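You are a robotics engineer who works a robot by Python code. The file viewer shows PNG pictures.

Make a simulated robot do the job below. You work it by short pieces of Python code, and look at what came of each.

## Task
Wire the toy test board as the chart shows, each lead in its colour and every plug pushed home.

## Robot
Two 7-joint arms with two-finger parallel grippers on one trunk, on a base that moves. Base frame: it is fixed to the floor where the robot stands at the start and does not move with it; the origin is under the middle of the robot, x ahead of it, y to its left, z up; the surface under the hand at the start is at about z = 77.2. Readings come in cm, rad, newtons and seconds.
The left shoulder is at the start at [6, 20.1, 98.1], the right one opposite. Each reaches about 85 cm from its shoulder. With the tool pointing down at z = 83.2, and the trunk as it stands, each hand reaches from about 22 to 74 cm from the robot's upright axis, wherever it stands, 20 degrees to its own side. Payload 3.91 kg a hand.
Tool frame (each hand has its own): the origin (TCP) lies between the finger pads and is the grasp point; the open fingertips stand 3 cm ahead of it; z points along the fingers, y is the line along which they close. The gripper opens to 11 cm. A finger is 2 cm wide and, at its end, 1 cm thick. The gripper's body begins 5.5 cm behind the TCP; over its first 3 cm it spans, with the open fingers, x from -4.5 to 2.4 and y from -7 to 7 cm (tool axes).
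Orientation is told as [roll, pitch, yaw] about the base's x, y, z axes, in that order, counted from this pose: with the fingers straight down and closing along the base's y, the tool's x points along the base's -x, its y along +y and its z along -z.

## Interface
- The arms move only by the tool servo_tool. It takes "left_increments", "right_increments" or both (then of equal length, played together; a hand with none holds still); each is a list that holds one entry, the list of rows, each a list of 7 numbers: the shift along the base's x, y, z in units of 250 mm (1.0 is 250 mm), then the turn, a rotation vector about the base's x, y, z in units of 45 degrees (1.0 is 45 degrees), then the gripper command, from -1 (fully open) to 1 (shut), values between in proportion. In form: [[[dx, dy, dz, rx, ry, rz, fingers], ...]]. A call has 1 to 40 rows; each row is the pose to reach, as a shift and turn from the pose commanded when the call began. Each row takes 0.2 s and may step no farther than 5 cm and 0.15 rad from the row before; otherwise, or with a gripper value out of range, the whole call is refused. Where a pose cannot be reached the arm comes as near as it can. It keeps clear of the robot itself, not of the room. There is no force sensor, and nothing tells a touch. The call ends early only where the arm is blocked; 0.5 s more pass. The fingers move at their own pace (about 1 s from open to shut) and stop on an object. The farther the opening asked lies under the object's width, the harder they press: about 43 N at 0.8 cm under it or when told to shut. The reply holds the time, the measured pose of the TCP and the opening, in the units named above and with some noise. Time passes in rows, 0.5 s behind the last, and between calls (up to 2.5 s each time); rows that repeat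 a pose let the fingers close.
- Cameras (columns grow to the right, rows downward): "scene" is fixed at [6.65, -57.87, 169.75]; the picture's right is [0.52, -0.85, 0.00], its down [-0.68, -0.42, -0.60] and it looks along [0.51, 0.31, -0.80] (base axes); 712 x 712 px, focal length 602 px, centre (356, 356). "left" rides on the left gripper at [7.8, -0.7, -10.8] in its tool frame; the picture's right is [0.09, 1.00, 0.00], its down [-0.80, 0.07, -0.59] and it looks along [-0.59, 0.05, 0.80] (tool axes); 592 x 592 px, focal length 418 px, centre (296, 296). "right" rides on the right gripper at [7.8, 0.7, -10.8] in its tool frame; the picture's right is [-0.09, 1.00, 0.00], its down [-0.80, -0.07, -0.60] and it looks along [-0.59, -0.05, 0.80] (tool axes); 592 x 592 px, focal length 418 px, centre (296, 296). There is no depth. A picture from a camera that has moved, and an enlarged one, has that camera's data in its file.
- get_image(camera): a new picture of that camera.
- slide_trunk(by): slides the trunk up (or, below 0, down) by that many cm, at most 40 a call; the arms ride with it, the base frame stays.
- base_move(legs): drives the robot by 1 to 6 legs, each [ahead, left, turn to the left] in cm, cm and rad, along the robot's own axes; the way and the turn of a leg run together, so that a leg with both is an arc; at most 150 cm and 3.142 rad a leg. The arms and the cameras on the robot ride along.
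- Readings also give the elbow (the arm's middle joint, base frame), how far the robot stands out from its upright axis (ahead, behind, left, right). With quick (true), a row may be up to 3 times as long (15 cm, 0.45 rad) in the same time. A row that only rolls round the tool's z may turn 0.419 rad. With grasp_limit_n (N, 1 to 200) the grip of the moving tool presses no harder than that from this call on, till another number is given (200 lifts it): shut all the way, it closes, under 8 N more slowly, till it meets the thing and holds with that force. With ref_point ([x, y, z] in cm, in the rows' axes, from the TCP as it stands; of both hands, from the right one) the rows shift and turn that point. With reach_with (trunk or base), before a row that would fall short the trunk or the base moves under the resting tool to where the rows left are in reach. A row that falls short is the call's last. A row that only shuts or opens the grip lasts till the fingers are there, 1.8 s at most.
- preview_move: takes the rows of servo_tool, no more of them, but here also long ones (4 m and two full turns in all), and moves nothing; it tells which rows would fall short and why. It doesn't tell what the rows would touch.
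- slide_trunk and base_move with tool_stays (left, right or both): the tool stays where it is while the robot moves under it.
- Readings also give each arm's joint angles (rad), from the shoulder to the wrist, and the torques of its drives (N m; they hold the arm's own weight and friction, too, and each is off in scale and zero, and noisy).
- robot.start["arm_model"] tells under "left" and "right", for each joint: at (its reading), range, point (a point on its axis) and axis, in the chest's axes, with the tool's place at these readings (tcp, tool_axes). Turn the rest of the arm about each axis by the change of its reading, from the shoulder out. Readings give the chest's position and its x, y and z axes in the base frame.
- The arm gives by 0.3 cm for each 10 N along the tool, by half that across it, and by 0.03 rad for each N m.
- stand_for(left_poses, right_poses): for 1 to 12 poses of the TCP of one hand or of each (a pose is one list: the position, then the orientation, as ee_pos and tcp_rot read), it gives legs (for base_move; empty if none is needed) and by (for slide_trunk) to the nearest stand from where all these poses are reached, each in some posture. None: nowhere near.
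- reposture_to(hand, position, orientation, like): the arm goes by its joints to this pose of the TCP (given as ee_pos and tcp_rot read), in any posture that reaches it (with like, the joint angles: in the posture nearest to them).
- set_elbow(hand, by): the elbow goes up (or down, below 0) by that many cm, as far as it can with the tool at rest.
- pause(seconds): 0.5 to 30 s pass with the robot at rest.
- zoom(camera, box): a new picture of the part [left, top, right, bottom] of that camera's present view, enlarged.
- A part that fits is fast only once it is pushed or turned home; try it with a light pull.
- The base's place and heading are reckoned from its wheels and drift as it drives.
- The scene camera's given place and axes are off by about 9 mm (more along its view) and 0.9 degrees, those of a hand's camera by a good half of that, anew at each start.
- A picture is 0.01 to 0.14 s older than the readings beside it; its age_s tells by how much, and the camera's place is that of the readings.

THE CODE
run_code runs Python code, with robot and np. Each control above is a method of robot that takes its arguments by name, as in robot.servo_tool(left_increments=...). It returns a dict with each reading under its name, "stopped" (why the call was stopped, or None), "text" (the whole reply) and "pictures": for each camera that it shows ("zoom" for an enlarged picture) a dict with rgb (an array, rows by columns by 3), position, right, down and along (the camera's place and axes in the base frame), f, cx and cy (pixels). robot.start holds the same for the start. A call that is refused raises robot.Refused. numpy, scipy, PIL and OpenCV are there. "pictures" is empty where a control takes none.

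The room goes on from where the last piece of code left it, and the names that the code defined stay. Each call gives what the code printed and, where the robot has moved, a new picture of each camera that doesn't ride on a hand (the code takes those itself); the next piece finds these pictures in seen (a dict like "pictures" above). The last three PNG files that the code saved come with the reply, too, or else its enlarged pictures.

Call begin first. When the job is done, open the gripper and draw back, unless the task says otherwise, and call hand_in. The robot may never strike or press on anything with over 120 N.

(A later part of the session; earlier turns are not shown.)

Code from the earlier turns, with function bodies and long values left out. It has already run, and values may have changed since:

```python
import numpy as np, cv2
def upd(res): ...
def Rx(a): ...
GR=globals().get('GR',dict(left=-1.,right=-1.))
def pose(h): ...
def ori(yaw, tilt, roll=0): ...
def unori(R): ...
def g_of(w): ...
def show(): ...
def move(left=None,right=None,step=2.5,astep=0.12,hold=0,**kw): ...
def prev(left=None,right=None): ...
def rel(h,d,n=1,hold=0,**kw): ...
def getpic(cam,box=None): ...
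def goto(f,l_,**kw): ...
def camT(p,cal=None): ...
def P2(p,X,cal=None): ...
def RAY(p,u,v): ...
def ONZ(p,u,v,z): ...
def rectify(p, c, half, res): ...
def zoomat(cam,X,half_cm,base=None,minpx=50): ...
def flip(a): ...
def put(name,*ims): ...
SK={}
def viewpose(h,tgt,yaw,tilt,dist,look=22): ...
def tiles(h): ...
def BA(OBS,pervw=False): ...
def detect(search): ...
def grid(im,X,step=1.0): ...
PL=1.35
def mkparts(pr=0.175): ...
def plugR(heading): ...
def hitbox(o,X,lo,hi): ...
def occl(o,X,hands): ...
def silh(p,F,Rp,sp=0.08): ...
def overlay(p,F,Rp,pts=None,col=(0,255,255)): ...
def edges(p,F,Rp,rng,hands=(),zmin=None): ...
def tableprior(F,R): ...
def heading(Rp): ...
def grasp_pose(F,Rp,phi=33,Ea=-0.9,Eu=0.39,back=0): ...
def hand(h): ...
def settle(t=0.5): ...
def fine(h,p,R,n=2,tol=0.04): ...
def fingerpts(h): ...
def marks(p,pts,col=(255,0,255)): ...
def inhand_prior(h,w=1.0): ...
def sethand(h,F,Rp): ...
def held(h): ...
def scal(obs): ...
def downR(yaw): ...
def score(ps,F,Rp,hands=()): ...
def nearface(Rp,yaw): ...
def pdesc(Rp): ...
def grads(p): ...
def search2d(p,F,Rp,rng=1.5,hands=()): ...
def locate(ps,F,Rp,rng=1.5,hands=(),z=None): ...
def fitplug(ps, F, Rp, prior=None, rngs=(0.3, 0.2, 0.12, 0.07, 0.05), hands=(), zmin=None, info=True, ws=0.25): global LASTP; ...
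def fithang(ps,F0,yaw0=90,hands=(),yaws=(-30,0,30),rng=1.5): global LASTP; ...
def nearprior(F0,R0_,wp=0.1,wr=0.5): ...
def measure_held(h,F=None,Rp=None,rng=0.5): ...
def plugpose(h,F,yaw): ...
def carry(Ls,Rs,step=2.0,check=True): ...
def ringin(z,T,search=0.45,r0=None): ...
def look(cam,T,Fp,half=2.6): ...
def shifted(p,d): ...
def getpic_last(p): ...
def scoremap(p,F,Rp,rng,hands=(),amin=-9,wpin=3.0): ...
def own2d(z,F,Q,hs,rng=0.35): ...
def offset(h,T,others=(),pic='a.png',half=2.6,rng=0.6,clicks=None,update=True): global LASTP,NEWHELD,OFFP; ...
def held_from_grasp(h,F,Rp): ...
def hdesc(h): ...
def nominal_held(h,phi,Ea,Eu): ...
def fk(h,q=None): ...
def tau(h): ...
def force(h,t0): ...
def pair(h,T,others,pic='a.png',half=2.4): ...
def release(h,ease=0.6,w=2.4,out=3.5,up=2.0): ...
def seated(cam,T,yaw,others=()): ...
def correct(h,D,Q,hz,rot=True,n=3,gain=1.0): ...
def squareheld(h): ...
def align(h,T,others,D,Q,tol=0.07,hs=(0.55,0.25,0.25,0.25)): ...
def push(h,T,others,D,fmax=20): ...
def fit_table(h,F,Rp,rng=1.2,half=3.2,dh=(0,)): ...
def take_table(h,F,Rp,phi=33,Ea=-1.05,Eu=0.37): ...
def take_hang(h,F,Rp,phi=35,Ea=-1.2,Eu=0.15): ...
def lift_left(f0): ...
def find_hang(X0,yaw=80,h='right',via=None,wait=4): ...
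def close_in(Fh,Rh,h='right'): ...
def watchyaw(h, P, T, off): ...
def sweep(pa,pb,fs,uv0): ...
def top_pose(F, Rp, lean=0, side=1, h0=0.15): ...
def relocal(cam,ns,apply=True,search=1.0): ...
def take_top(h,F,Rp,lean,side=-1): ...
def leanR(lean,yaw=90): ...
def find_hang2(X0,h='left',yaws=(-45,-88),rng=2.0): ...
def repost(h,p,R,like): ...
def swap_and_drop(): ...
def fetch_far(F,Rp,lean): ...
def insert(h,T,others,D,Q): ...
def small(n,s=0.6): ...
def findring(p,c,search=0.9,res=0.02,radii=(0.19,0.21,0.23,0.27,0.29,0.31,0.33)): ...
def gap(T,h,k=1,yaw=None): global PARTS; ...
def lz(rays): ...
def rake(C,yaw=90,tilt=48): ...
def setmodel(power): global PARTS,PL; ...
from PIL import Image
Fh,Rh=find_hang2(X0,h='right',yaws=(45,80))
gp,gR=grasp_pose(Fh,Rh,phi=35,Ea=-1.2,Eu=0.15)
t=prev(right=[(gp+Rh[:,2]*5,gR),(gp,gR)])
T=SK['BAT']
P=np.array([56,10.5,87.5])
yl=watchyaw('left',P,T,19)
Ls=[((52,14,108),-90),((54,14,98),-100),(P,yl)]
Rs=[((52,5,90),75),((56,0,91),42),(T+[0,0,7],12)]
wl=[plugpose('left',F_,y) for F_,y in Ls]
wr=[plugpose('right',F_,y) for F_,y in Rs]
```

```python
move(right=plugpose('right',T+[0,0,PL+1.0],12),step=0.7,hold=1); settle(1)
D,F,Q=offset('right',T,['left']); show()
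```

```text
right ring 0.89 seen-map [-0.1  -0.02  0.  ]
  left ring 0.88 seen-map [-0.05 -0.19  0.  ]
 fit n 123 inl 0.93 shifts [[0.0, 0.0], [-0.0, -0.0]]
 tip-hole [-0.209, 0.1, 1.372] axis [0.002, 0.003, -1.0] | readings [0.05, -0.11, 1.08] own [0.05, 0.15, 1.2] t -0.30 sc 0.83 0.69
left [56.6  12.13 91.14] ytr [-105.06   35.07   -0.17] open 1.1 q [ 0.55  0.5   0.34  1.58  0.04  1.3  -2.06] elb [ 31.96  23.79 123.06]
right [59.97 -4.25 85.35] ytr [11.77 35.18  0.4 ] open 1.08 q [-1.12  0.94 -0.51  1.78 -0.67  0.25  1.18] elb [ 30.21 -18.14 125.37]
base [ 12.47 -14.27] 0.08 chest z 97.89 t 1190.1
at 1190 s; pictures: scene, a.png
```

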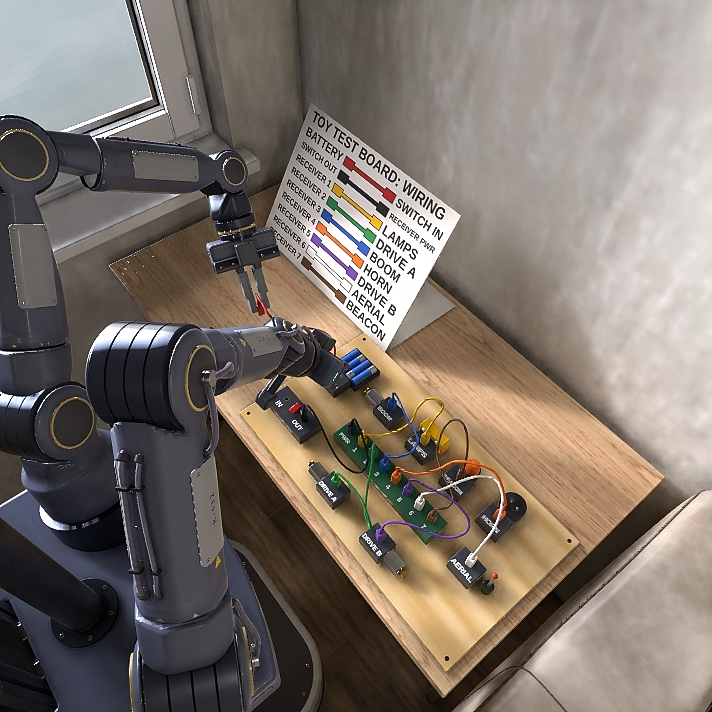

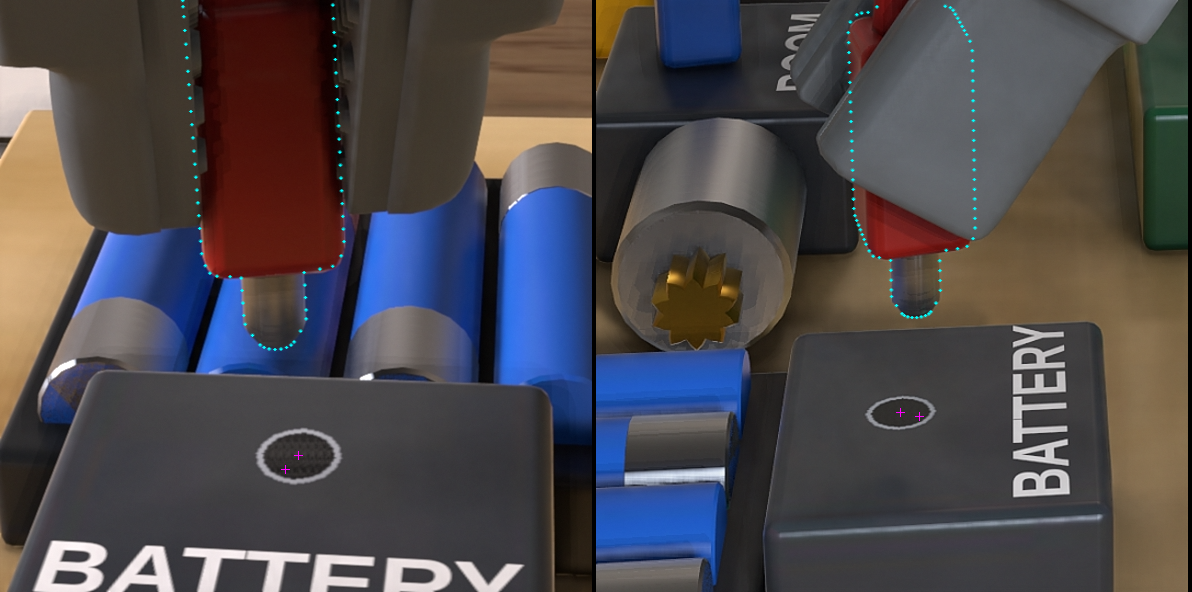

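```python
e=insert('right',T,['left'],D,Q); print(e); show()
```

```text
right ring 0.93 seen-map [-0.21 -0.12  0.  ]
  left ring 0.87 seen-map [-0.05 -0.19  0.  ]
 fit n 151 inl 0.91 shifts [[0.0, -0.0], [0.0, 0.0]]
 tip-hole [-0.09, 0.062, 0.492] axis [-0.003, 0.002, -1.0] | readings [-0.12, 0.18, 0.63] own [-0.13, 0.06, 0.53] t 0.06 sc 0.57 0.48
  right ring 0.84 seen-map [-0.1 -0.2  0. ]
  left ring 0.80 seen-map [-0.05 -0.18  0.  ]
 fit n 145 inl 0.92 shifts [[0.0, -0.0], [0.0, 0.0]]
 tip-hole [0.038, 0.023, 0.244] axis [-0.004, -0.003, -1.0] | readings [0.06, -0.03, 0.13] own [0.08, 0.05, 0.23] t -0.05 sc 0.49 0.48
  cmd 0.74 went 0.64 of 1.19 force [ 2.  2. -7.]
  cmd 1.09 went 0.94 of 1.19 force [  2.   2. -11.]
  cmd 1.49 went 1.19 of 1.19 force [  1.   3. -10.]
  cmd 1.74 went 1.20 of 1.19 force [  5.   5. -20.]
  cmd 1.99 went 1.21 of 1.19 force [  4.   5. -23.]
 gap -0.005 tilt [0. 0.] reg 48 [ 2.5 -1. ]
0.7836764195181445
left [56.56 12.13 91.15] ytr [-105.06   35.07   -0.17] open 1.1 q [ 0.55  0.5   0.33  1.57  0.04  1.3  -2.06] elb [ 32.2   23.84 122.93]
right [60.12 -4.26 83.2 ] ytr [12.28 35.52 -0.06] open 1.08 q [-1.14  1.02 -0.56  1.79 -0.67  0.17  1.21] elb [ 30.35 -15.9  123.9 ]
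base [ 12.47 -14.27] 0.08 chest z 97.91 t 1197.0
at 1197 s; pictures: scene, c.png
```

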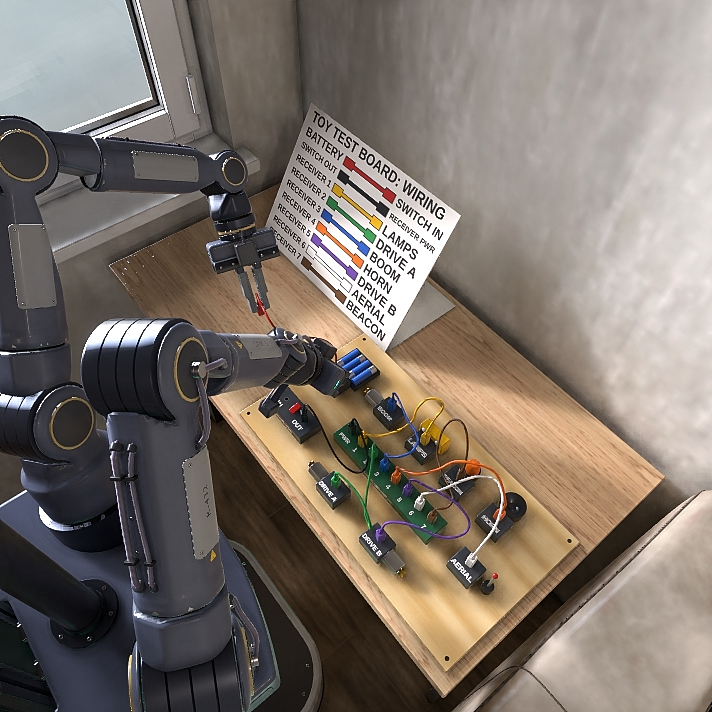

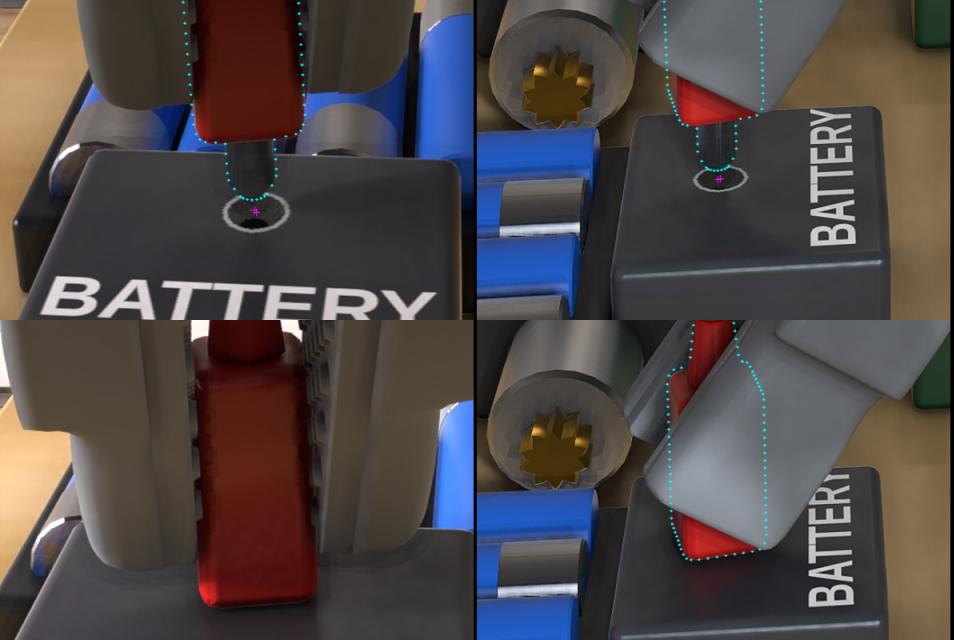

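```python
release('right',ease=0.75,w=2.4,out=3.5,up=3.5); settle(0.5)
put('a.png',flip(getpic('left')['rgb']),flip(getpic('right')['rgb'])); show()
```

```text
left [56.58 12.11 91.3 ] ytr [-105.06   35.07   -0.17] open 1.1 q [ 0.55  0.5   0.34  1.58  0.04  1.3  -2.06] elb [ 32.2   23.95 122.89]
right [56.83 -4.97 87.03] ytr [12.34 34.95  0.06] open 2.36 q [-1.21  0.87 -0.55  1.88 -0.66  0.26  1.19] elb [ 27.55 -18.78 126.89]
base [ 12.47 -14.27] 0.08 chest z 97.9 t 1200.9
at 1201 s; pictures: scene, a.png
```

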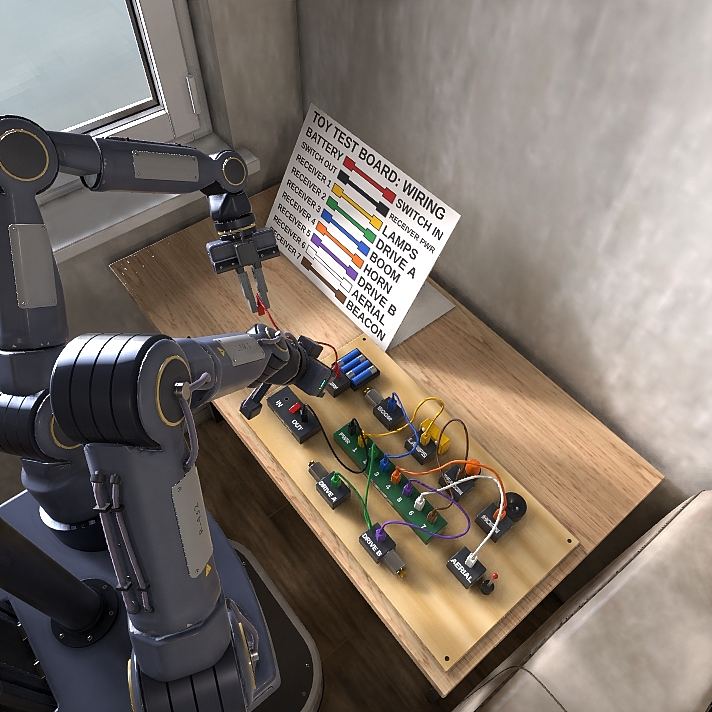

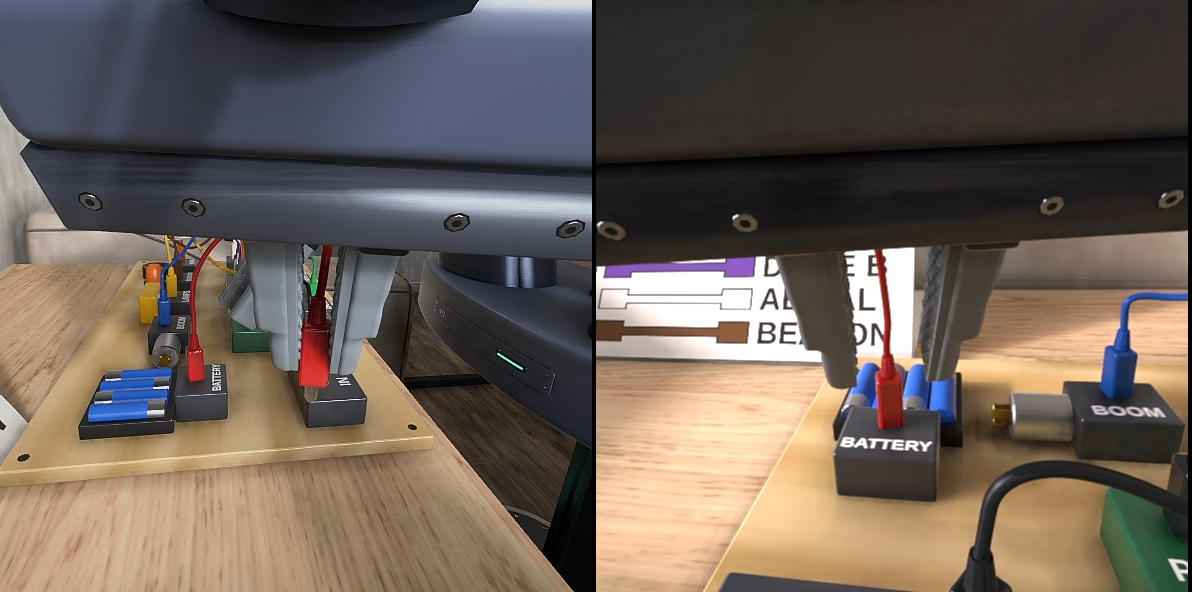

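```python
z=getpic('scene',[220,260,380,420]); Image.fromarray(z['rgb']).save('b.png')
```

```text
at 1201 s; pictures: b.png
```

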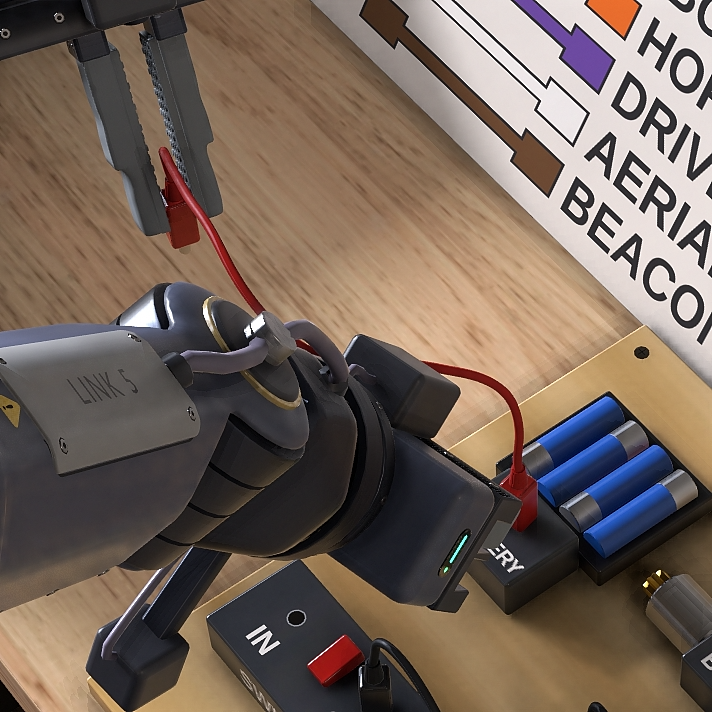

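```python
T=SK['IN']
p,R=pose('right')
pp,RR=viewpose('right',T,15,28,36,look=23); print(pp)
wr=[(p+[-3,-0.7,2.7],R),(p+[-9,-2,5.5],R),(pp,RR)]
t=prev(right=wr); print(t)
move(right=wr[:2],step=1.2)
if t.startswith('every'):
    GR['right']=g_of(8); move(right=wr[2],step=2,hold=1); settle(1)
put('a.png',flip(getpic('left')['rgb']),flip(getpic('right')['rgb'])); show()
```

```text
[36.56 -6.85 96.35]
every row is in reach
left [56.61 12.11 91.31] ytr [-105.06   35.07   -0.17] open 1.1 q [ 0.55  0.5   0.34  1.57  0.04  1.3  -2.06] elb [ 32.28  24.02 122.66]
right [36.41 -6.76 96.18] ytr [14.46 28.3   0.4 ] open 7.99 q [-1.67  0.38 -0.45  2.15 -0.53  0.75  1.32] elb [ 16.98 -33.64 131.77]
base [ 12.47 -14.27] 0.08 chest z 97.89 t 1206.0
at 1206 s; pictures: scene, a.png
```

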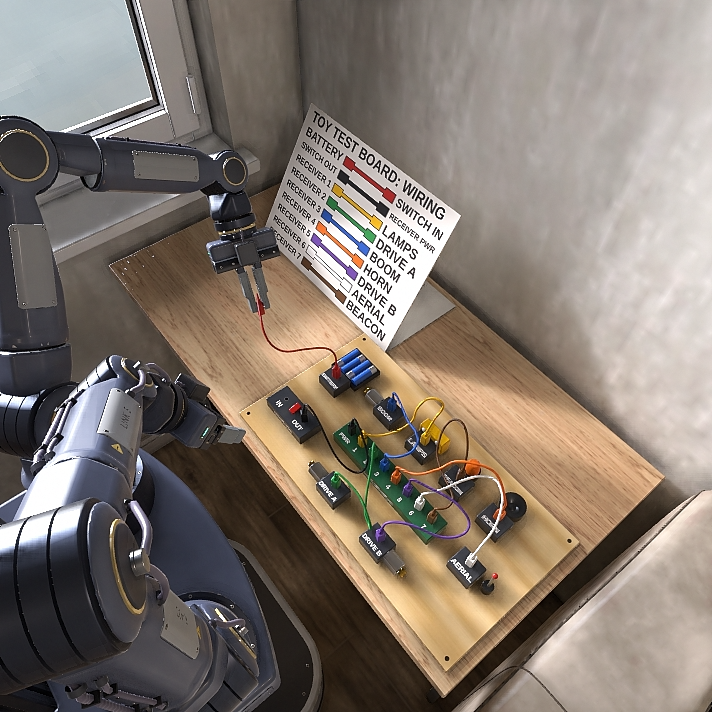

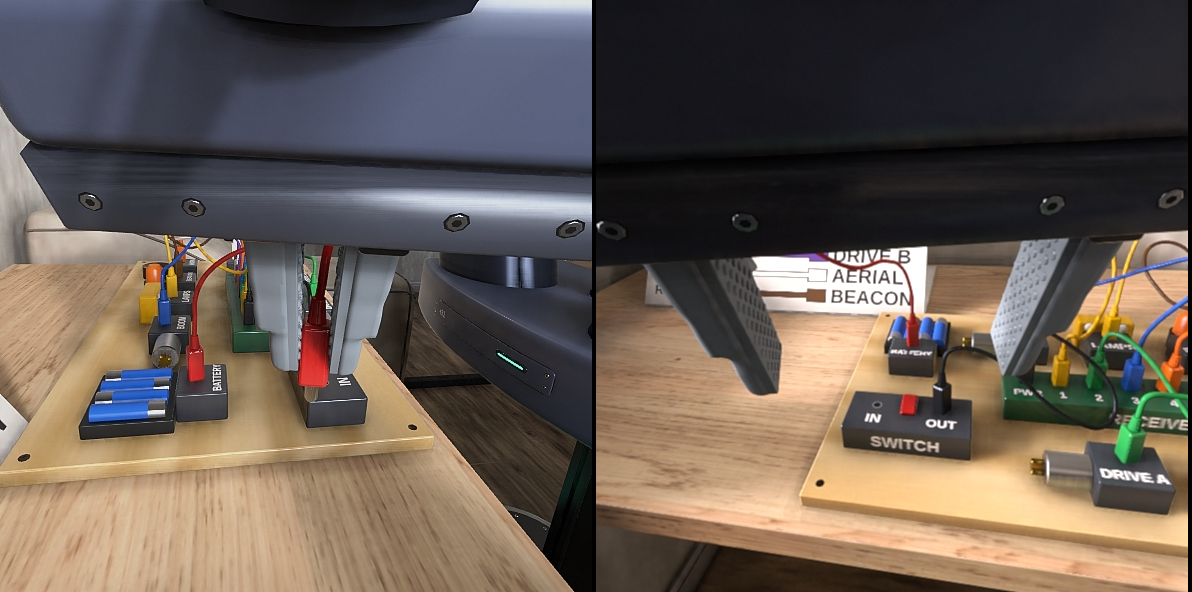

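```python
wl=[plugpose('left',[53,4,89],-92),plugpose('left',T+[0,0,6],-86)]
t=prev(left=wl+[plugpose('left',T,-86)]); print(t)
move(left=wl,step=1.2,hold=1); settle(1.5)
put('a.png',flip(getpic('left')['rgb']),flip(getpic('right')['rgb'])); show()
```

```text
every row is in reach
left [51.6   0.14 89.22] ytr [-86.33  35.07  -0.06] open 1.1 q [ 0.4   0.35  0.38  2.05  0.2   0.76 -1.71] elb [ 28.94  21.01 126.66]
right [36.39 -6.79 96.19] ytr [14.46 28.3   0.4 ] open 7.99 q [-1.67  0.38 -0.45  2.15 -0.53  0.75  1.32] elb [ 16.98 -33.64 131.77]
base [ 12.47 -14.27] 0.08 chest z 97.89 t 1210.5
at 1211 s; pictures: scene, a.png
```

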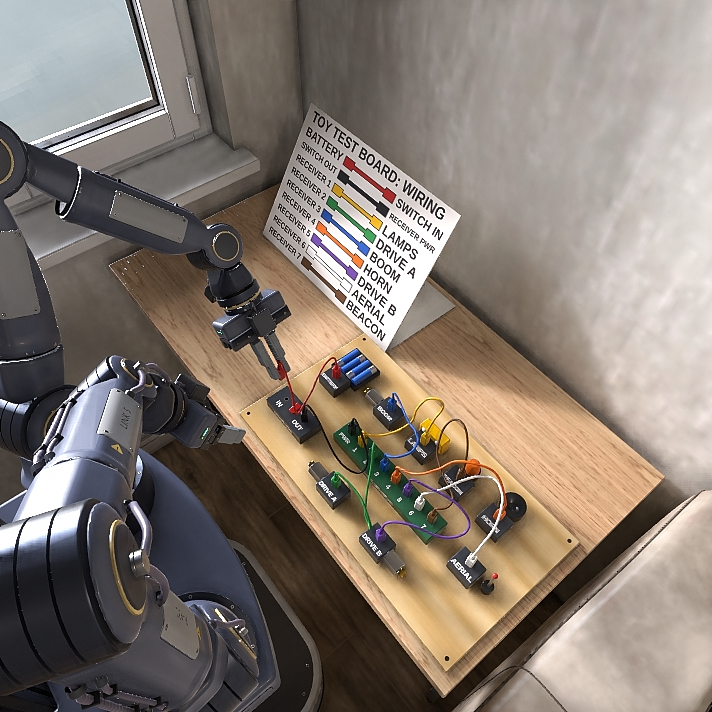

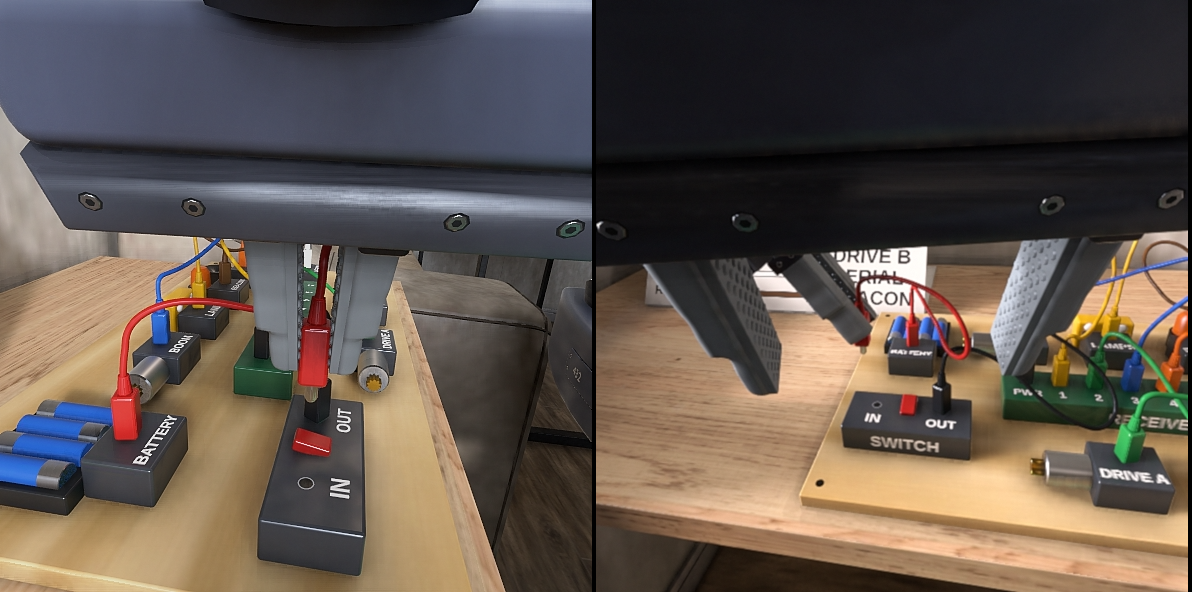

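```python
move(left=[plugpose('left',T+[0,0,5],-72),plugpose('left',T+[0,0,PL+1.0],-72)],step=0.7,hold=1); settle(1)
D,F,Q=offset('left',T,['right']); show()
put('b.png',flip(getpic('left')['rgb']),flip(getpic('right')['rgb']))
```

```text
left ring 0.88 seen-map [-0.08 -0.07  0.  ]
  right ring 0.93 seen-map [ 0.05 -0.07  0.  ]
 fit n 119 inl 0.87 shifts [[-0.0, 0.0], [0.0, -0.0]]
 tip-hole [0.092, 0.502, 0.904] axis [-0.018, 0.009, -1.0] | readings [0.18, -0.17, 0.86] own [0.28, -0.02, 0.56] t -0.60 sc 0.54 0.43
left [51.44 -0.42 85.1 ] ytr [-71.43  34.84  -0.11] open 1.1 q [ 0.41  0.39  0.35  2.19  0.27  0.43 -1.62] elb [ 30.37  21.54 125.67]
right [36.39 -6.79 96.19] ytr [14.46 28.3   0.4 ] open 7.99 q [-1.67  0.38 -0.45  2.15 -0.53  0.75  1.32] elb [ 16.98 -33.64 131.77]
base [ 12.47 -14.27] 0.08 chest z 97.89 t 1213.5
at 1213 s; pictures: scene, a.png, b.png
```

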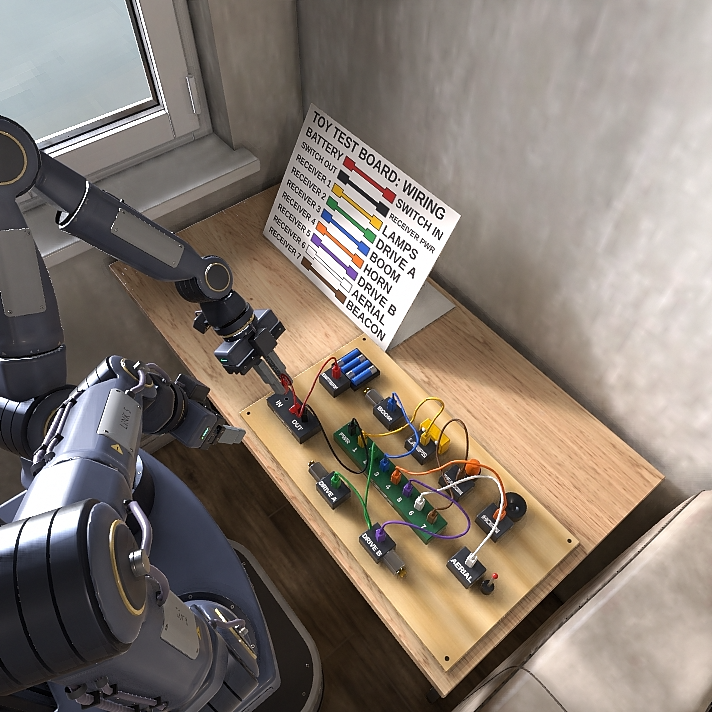

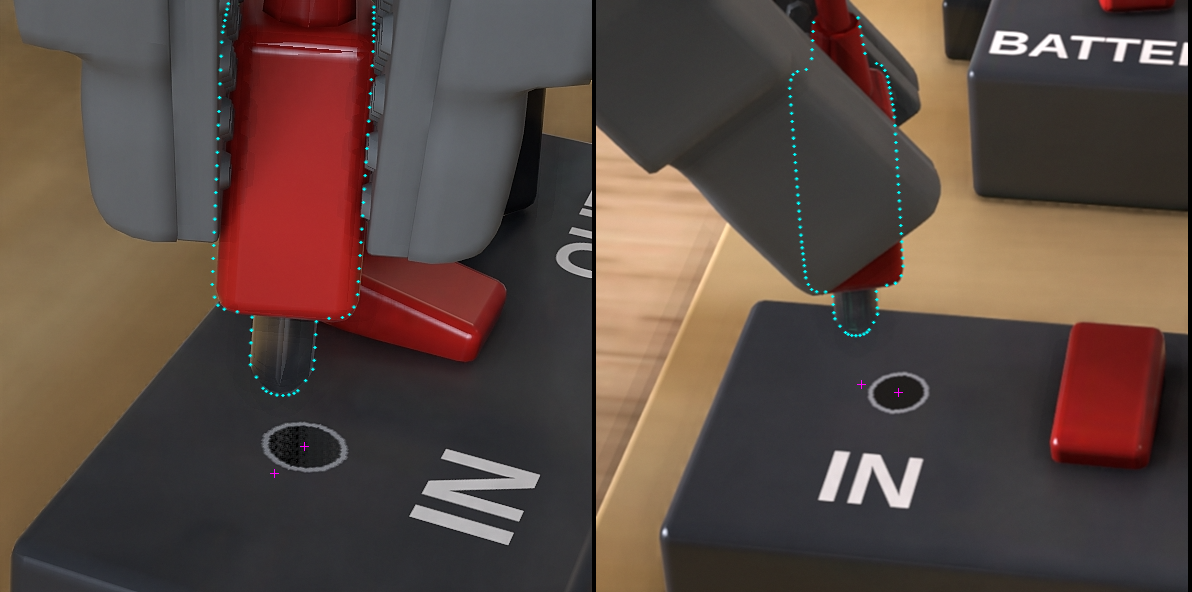

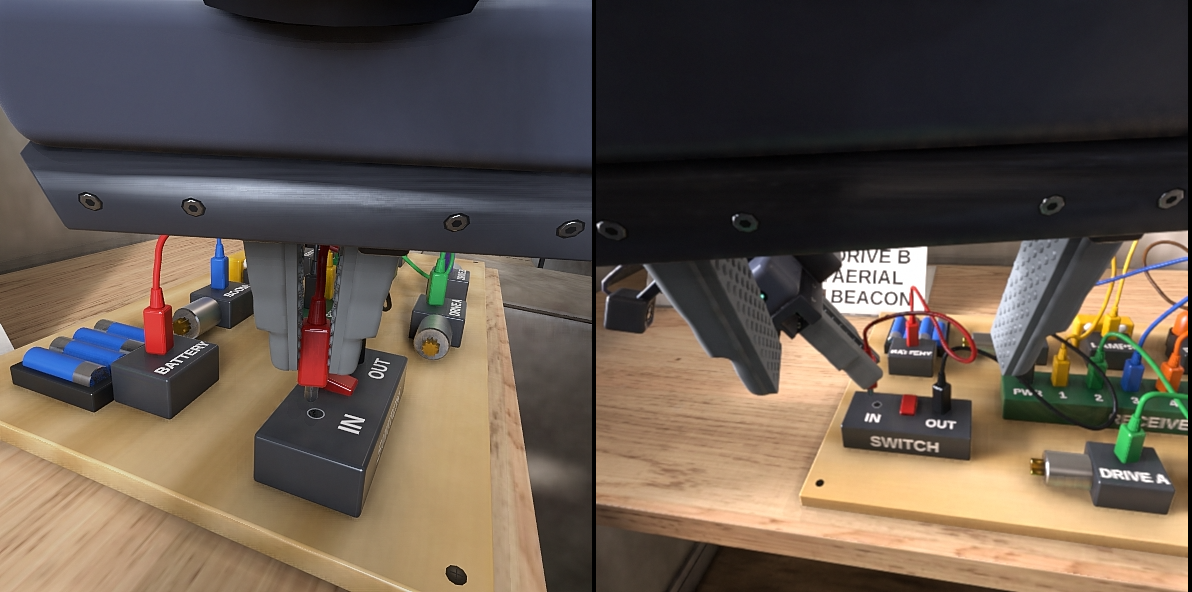

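```python
D,Q=align('left',T,['right'],D,Q); print(D); show()
```

```text
left ring 0.88 seen-map [-0.07 -0.26  0.  ]
  right ring 0.93 seen-map [ 0.05 -0.07  0.  ]
 fit n 115 inl 0.90 shifts [[-0.0, 0.0], [0.0, 0.0]]
 tip-hole [-0.032, -0.002, 0.636] axis [-0.016, 0.007, -1.0] | readings [-0.14, 0.02, 0.71] own [-0.06, 0.06, 0.68] t 0.08 sc 0.58 0.36
  left ring 0.81 seen-map [-0.02 -0.3   0.  ]
  right ring 0.75 seen-map [ 0.04 -0.07  0.  ]
 fit n 119 inl 0.87 shifts [[-0.0, -0.0], [0.0, 0.0]]
 tip-hole [-0.123, -0.078, 0.187] axis [-0.019, 0.007, -1.0] | readings [-0.13, -0.22, 0.29] own [-0.1, -0.15, 0.14] t -0.10 sc 0.55 0.50
  left ring 0.83 seen-map [ 0.03 -0.21  0.  ]
  right ring 0.90 seen-map [ 0.05 -0.07  0.  ]
 fit n 118 inl 0.91 shifts [[-0.0, 0.0], [0.0, -0.0]]
 tip-hole [0.052, 0.037, 0.285] axis [-0.02, 0.006, -1.0] | readings [-0.22, -0.02, 0.48] own [0.02, 0.13, 0.35] t 0.10 sc 0.51 0.40
[0.05 0.04 0.28]
left [51.29 -0.81 84.6 ] ytr [-71.43  34.84  -0.11] open 1.1 q [ 0.4   0.41  0.35  2.2   0.27  0.4  -1.61] elb [ 30.79  21.36 125.48]
right [36.39 -6.79 96.19] ytr [14.46 28.3   0.4 ] open 7.99 q [-1.67  0.38 -0.45  2.15 -0.53  0.75  1.32] elb [ 16.98 -33.64 131.77]
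base [ 12.47 -14.27] 0.08 chest z 97.89 t 1217.9
at 1218 s; pictures: scene, a.png
```

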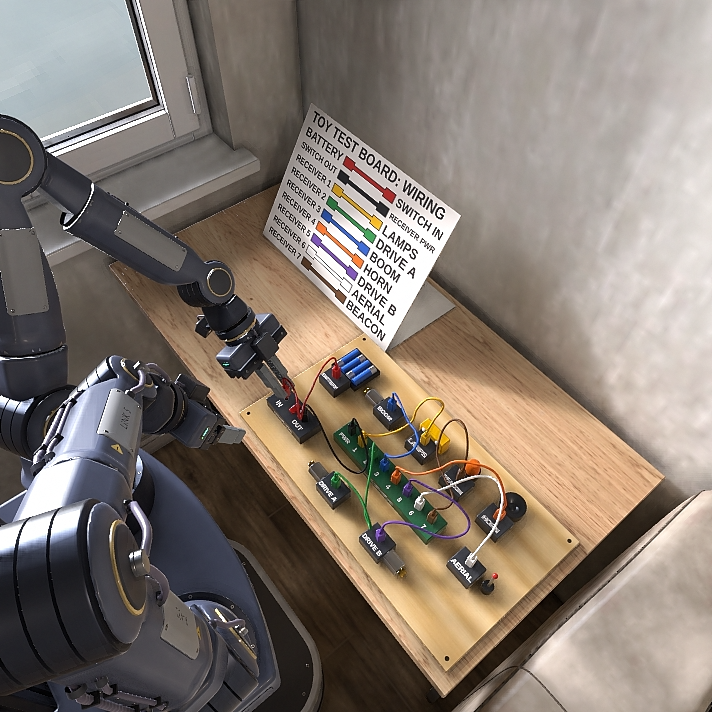

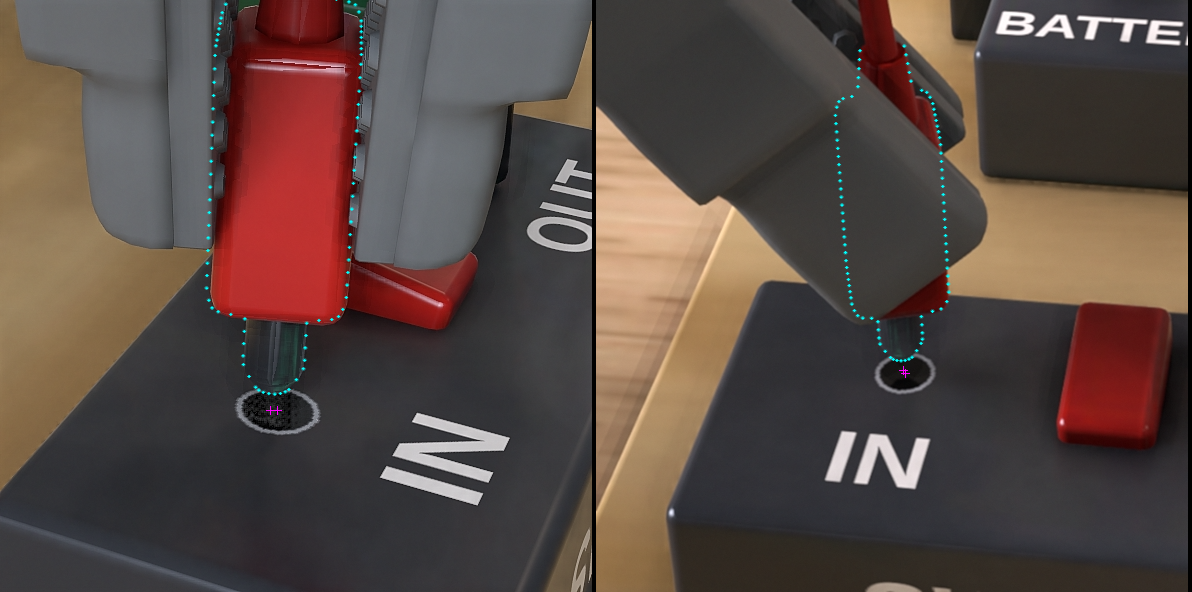

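```python
e=push('left',T,['right'],D); print(e)
if e is not None:
    g,im=gap(T,'left'); put('c.png',im)
show()
```

```text
cmd 0.78 went 0.69 of 1.23 force [ 1. -0. -6.]
  cmd 1.13 went 0.88 of 1.23 force [  3.   0. -10.]
  cmd 1.53 went 1.35 of 1.23 force [ 3. -1. -9.]
  cmd 1.78 went 1.36 of 1.23 force [  2.  -1. -16.]
  cmd 2.03 went 1.37 of 1.23 force [  3.  -2. -22.]
0.664857636531849
 gap -0.277 tilt [-0.01  0.01] reg 14 [-2.1  2.8]
left [51.17 -0.82 83.23] ytr [-71.71  35.24   0.11] open 1.1 q [ 0.44  0.46  0.37  2.2   0.27  0.36 -1.65] elb [ 31.75  22.2  124.25]
right [36.24 -7.02 96.34] ytr [14.46 28.36  0.4 ] open 7.99 q [-1.67  0.38 -0.45  2.15 -0.53  0.75  1.32] elb [ 16.98 -33.64 131.77]
base [ 12.47 -14.27] 0.08 chest z 98.06 t 1222.2
at 1222 s; pictures: scene, a.png, b.png, c.png
```

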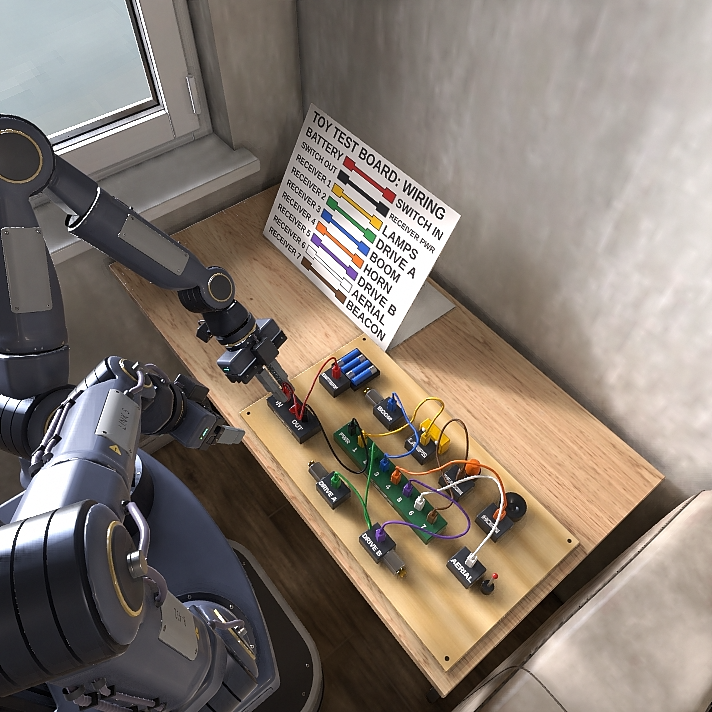

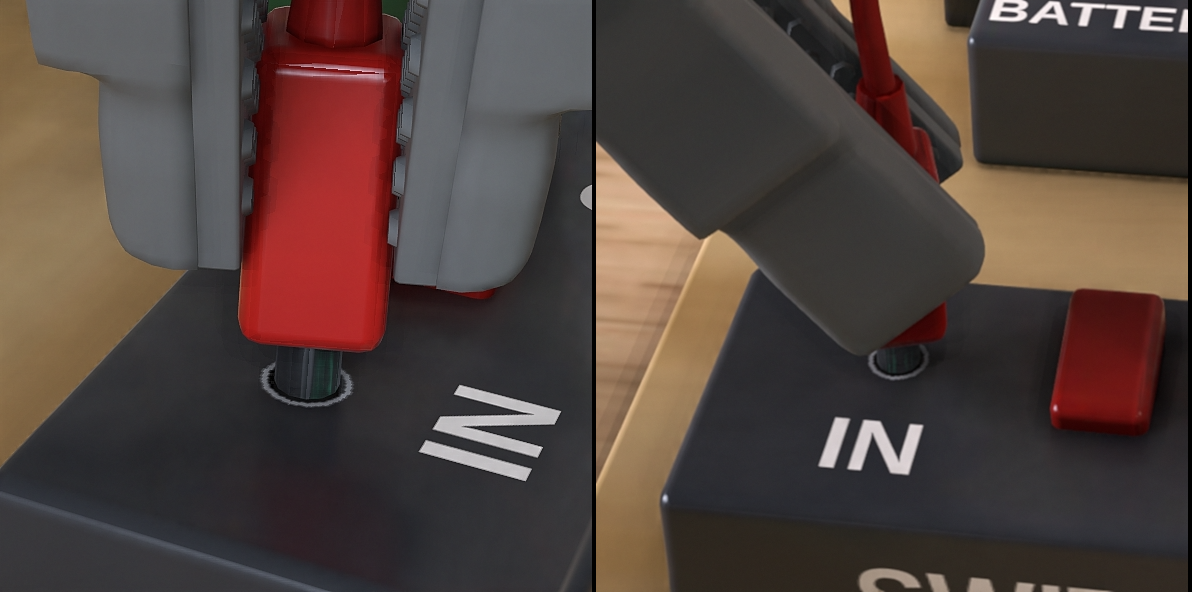

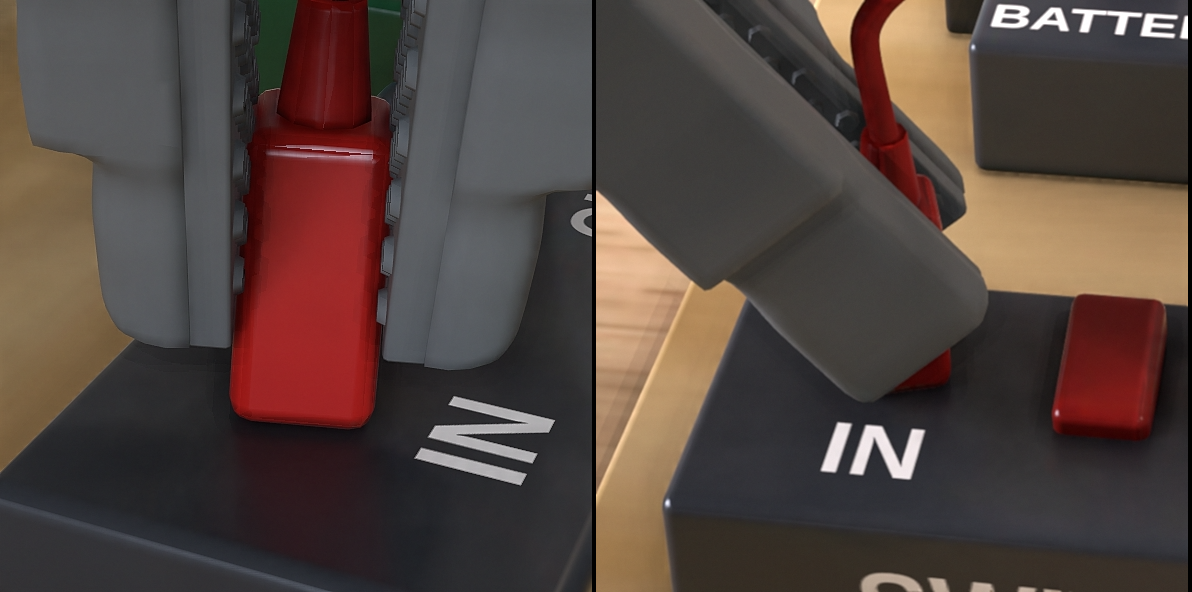

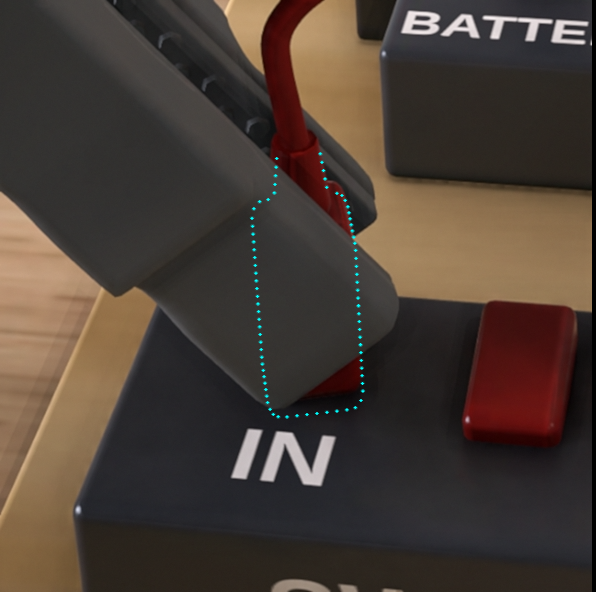

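```python
release('left',ease=0.75,w=2.2,out=4,up=2.5); settle(1)
g,im=gap(T,'left',yaw=-72)
z=zoomat('left',T+[0,0,1],3)
put('a.png',flip(z['rgb']),im); show()
```

```text
gap 0.031 tilt [-0.    0.01] reg 21 [-0.6  0.1]
left [49.95  2.85 86.11] ytr [-71.6   34.95  -0.17] open 2.18 q [ 0.55  0.31  0.39  2.21  0.29  0.53 -1.71] elb [ 27.19  21.84 126.29]
right [36.47 -7.04 96.23] ytr [14.46 28.3   0.4 ] open 7.99 q [-1.67  0.38 -0.45  2.15 -0.53  0.75  1.32] elb [ 16.87 -33.8  131.72]
base [ 12.47 -14.27] 0.08 chest z 97.91 t 1227.4
at 1227 s; pictures: scene, a.png
```

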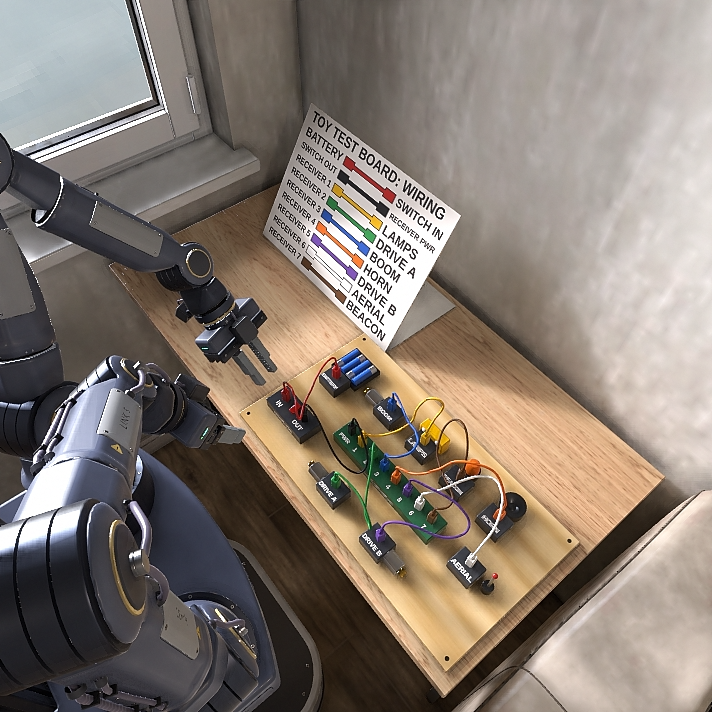

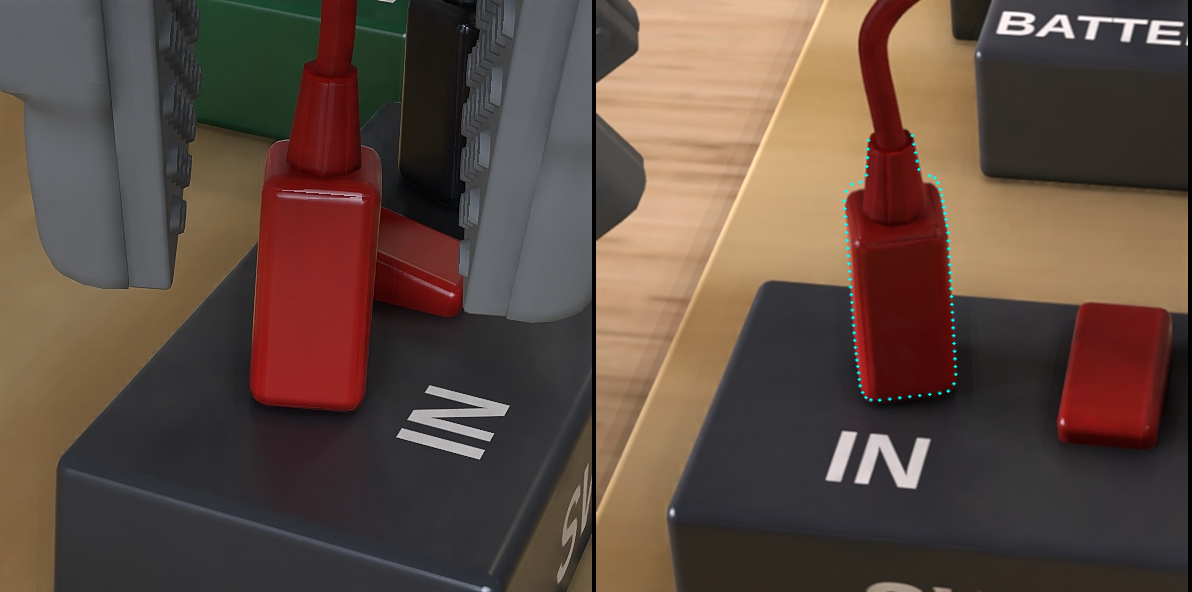

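```python
rel('left',[-1,6,3],n=5)
GR['left']=g_of(10)
w=[([55,13,89],ori(-85,45)),([56,12,85],ori(-90,54))]
t=prev(left=w); print(t)
if t.startswith('every'):
    move(left=w,step=1.5,hold=1); settle(1)
    b=getpic('left'); ims=[flip(b['rgb'])]
    for n in ['IN','BAT','OUT','PWR','BOOM']:
        ims.append(flip(zoomat('left',SK[n]+[0,0,1.2],2.6,b)['rgb']))
    Image.fromarray(np.vstack([np.hstack(ims[:3]),np.hstack(ims[3:])])).save('a.png')
show()
```

```text
every row is in reach
left [55.89 12.21 85.14] ytr [-90.34  53.97   0.46] open 9.98 q [ 0.8   0.65  0.39  1.66  0.32  1.16 -2.2 ] elb [ 32.66  28.78 118.1 ]
right [36.49 -7.   96.22] ytr [14.46 28.3   0.4 ] open 7.99 q [-1.67  0.38 -0.45  2.15 -0.53  0.75  1.32] elb [ 17.27 -33.55 131.9 ]
base [ 12.47 -14.27] 0.08 chest z 97.91 t 1231.7
at 1232 s; pictures: scene, a.png
```

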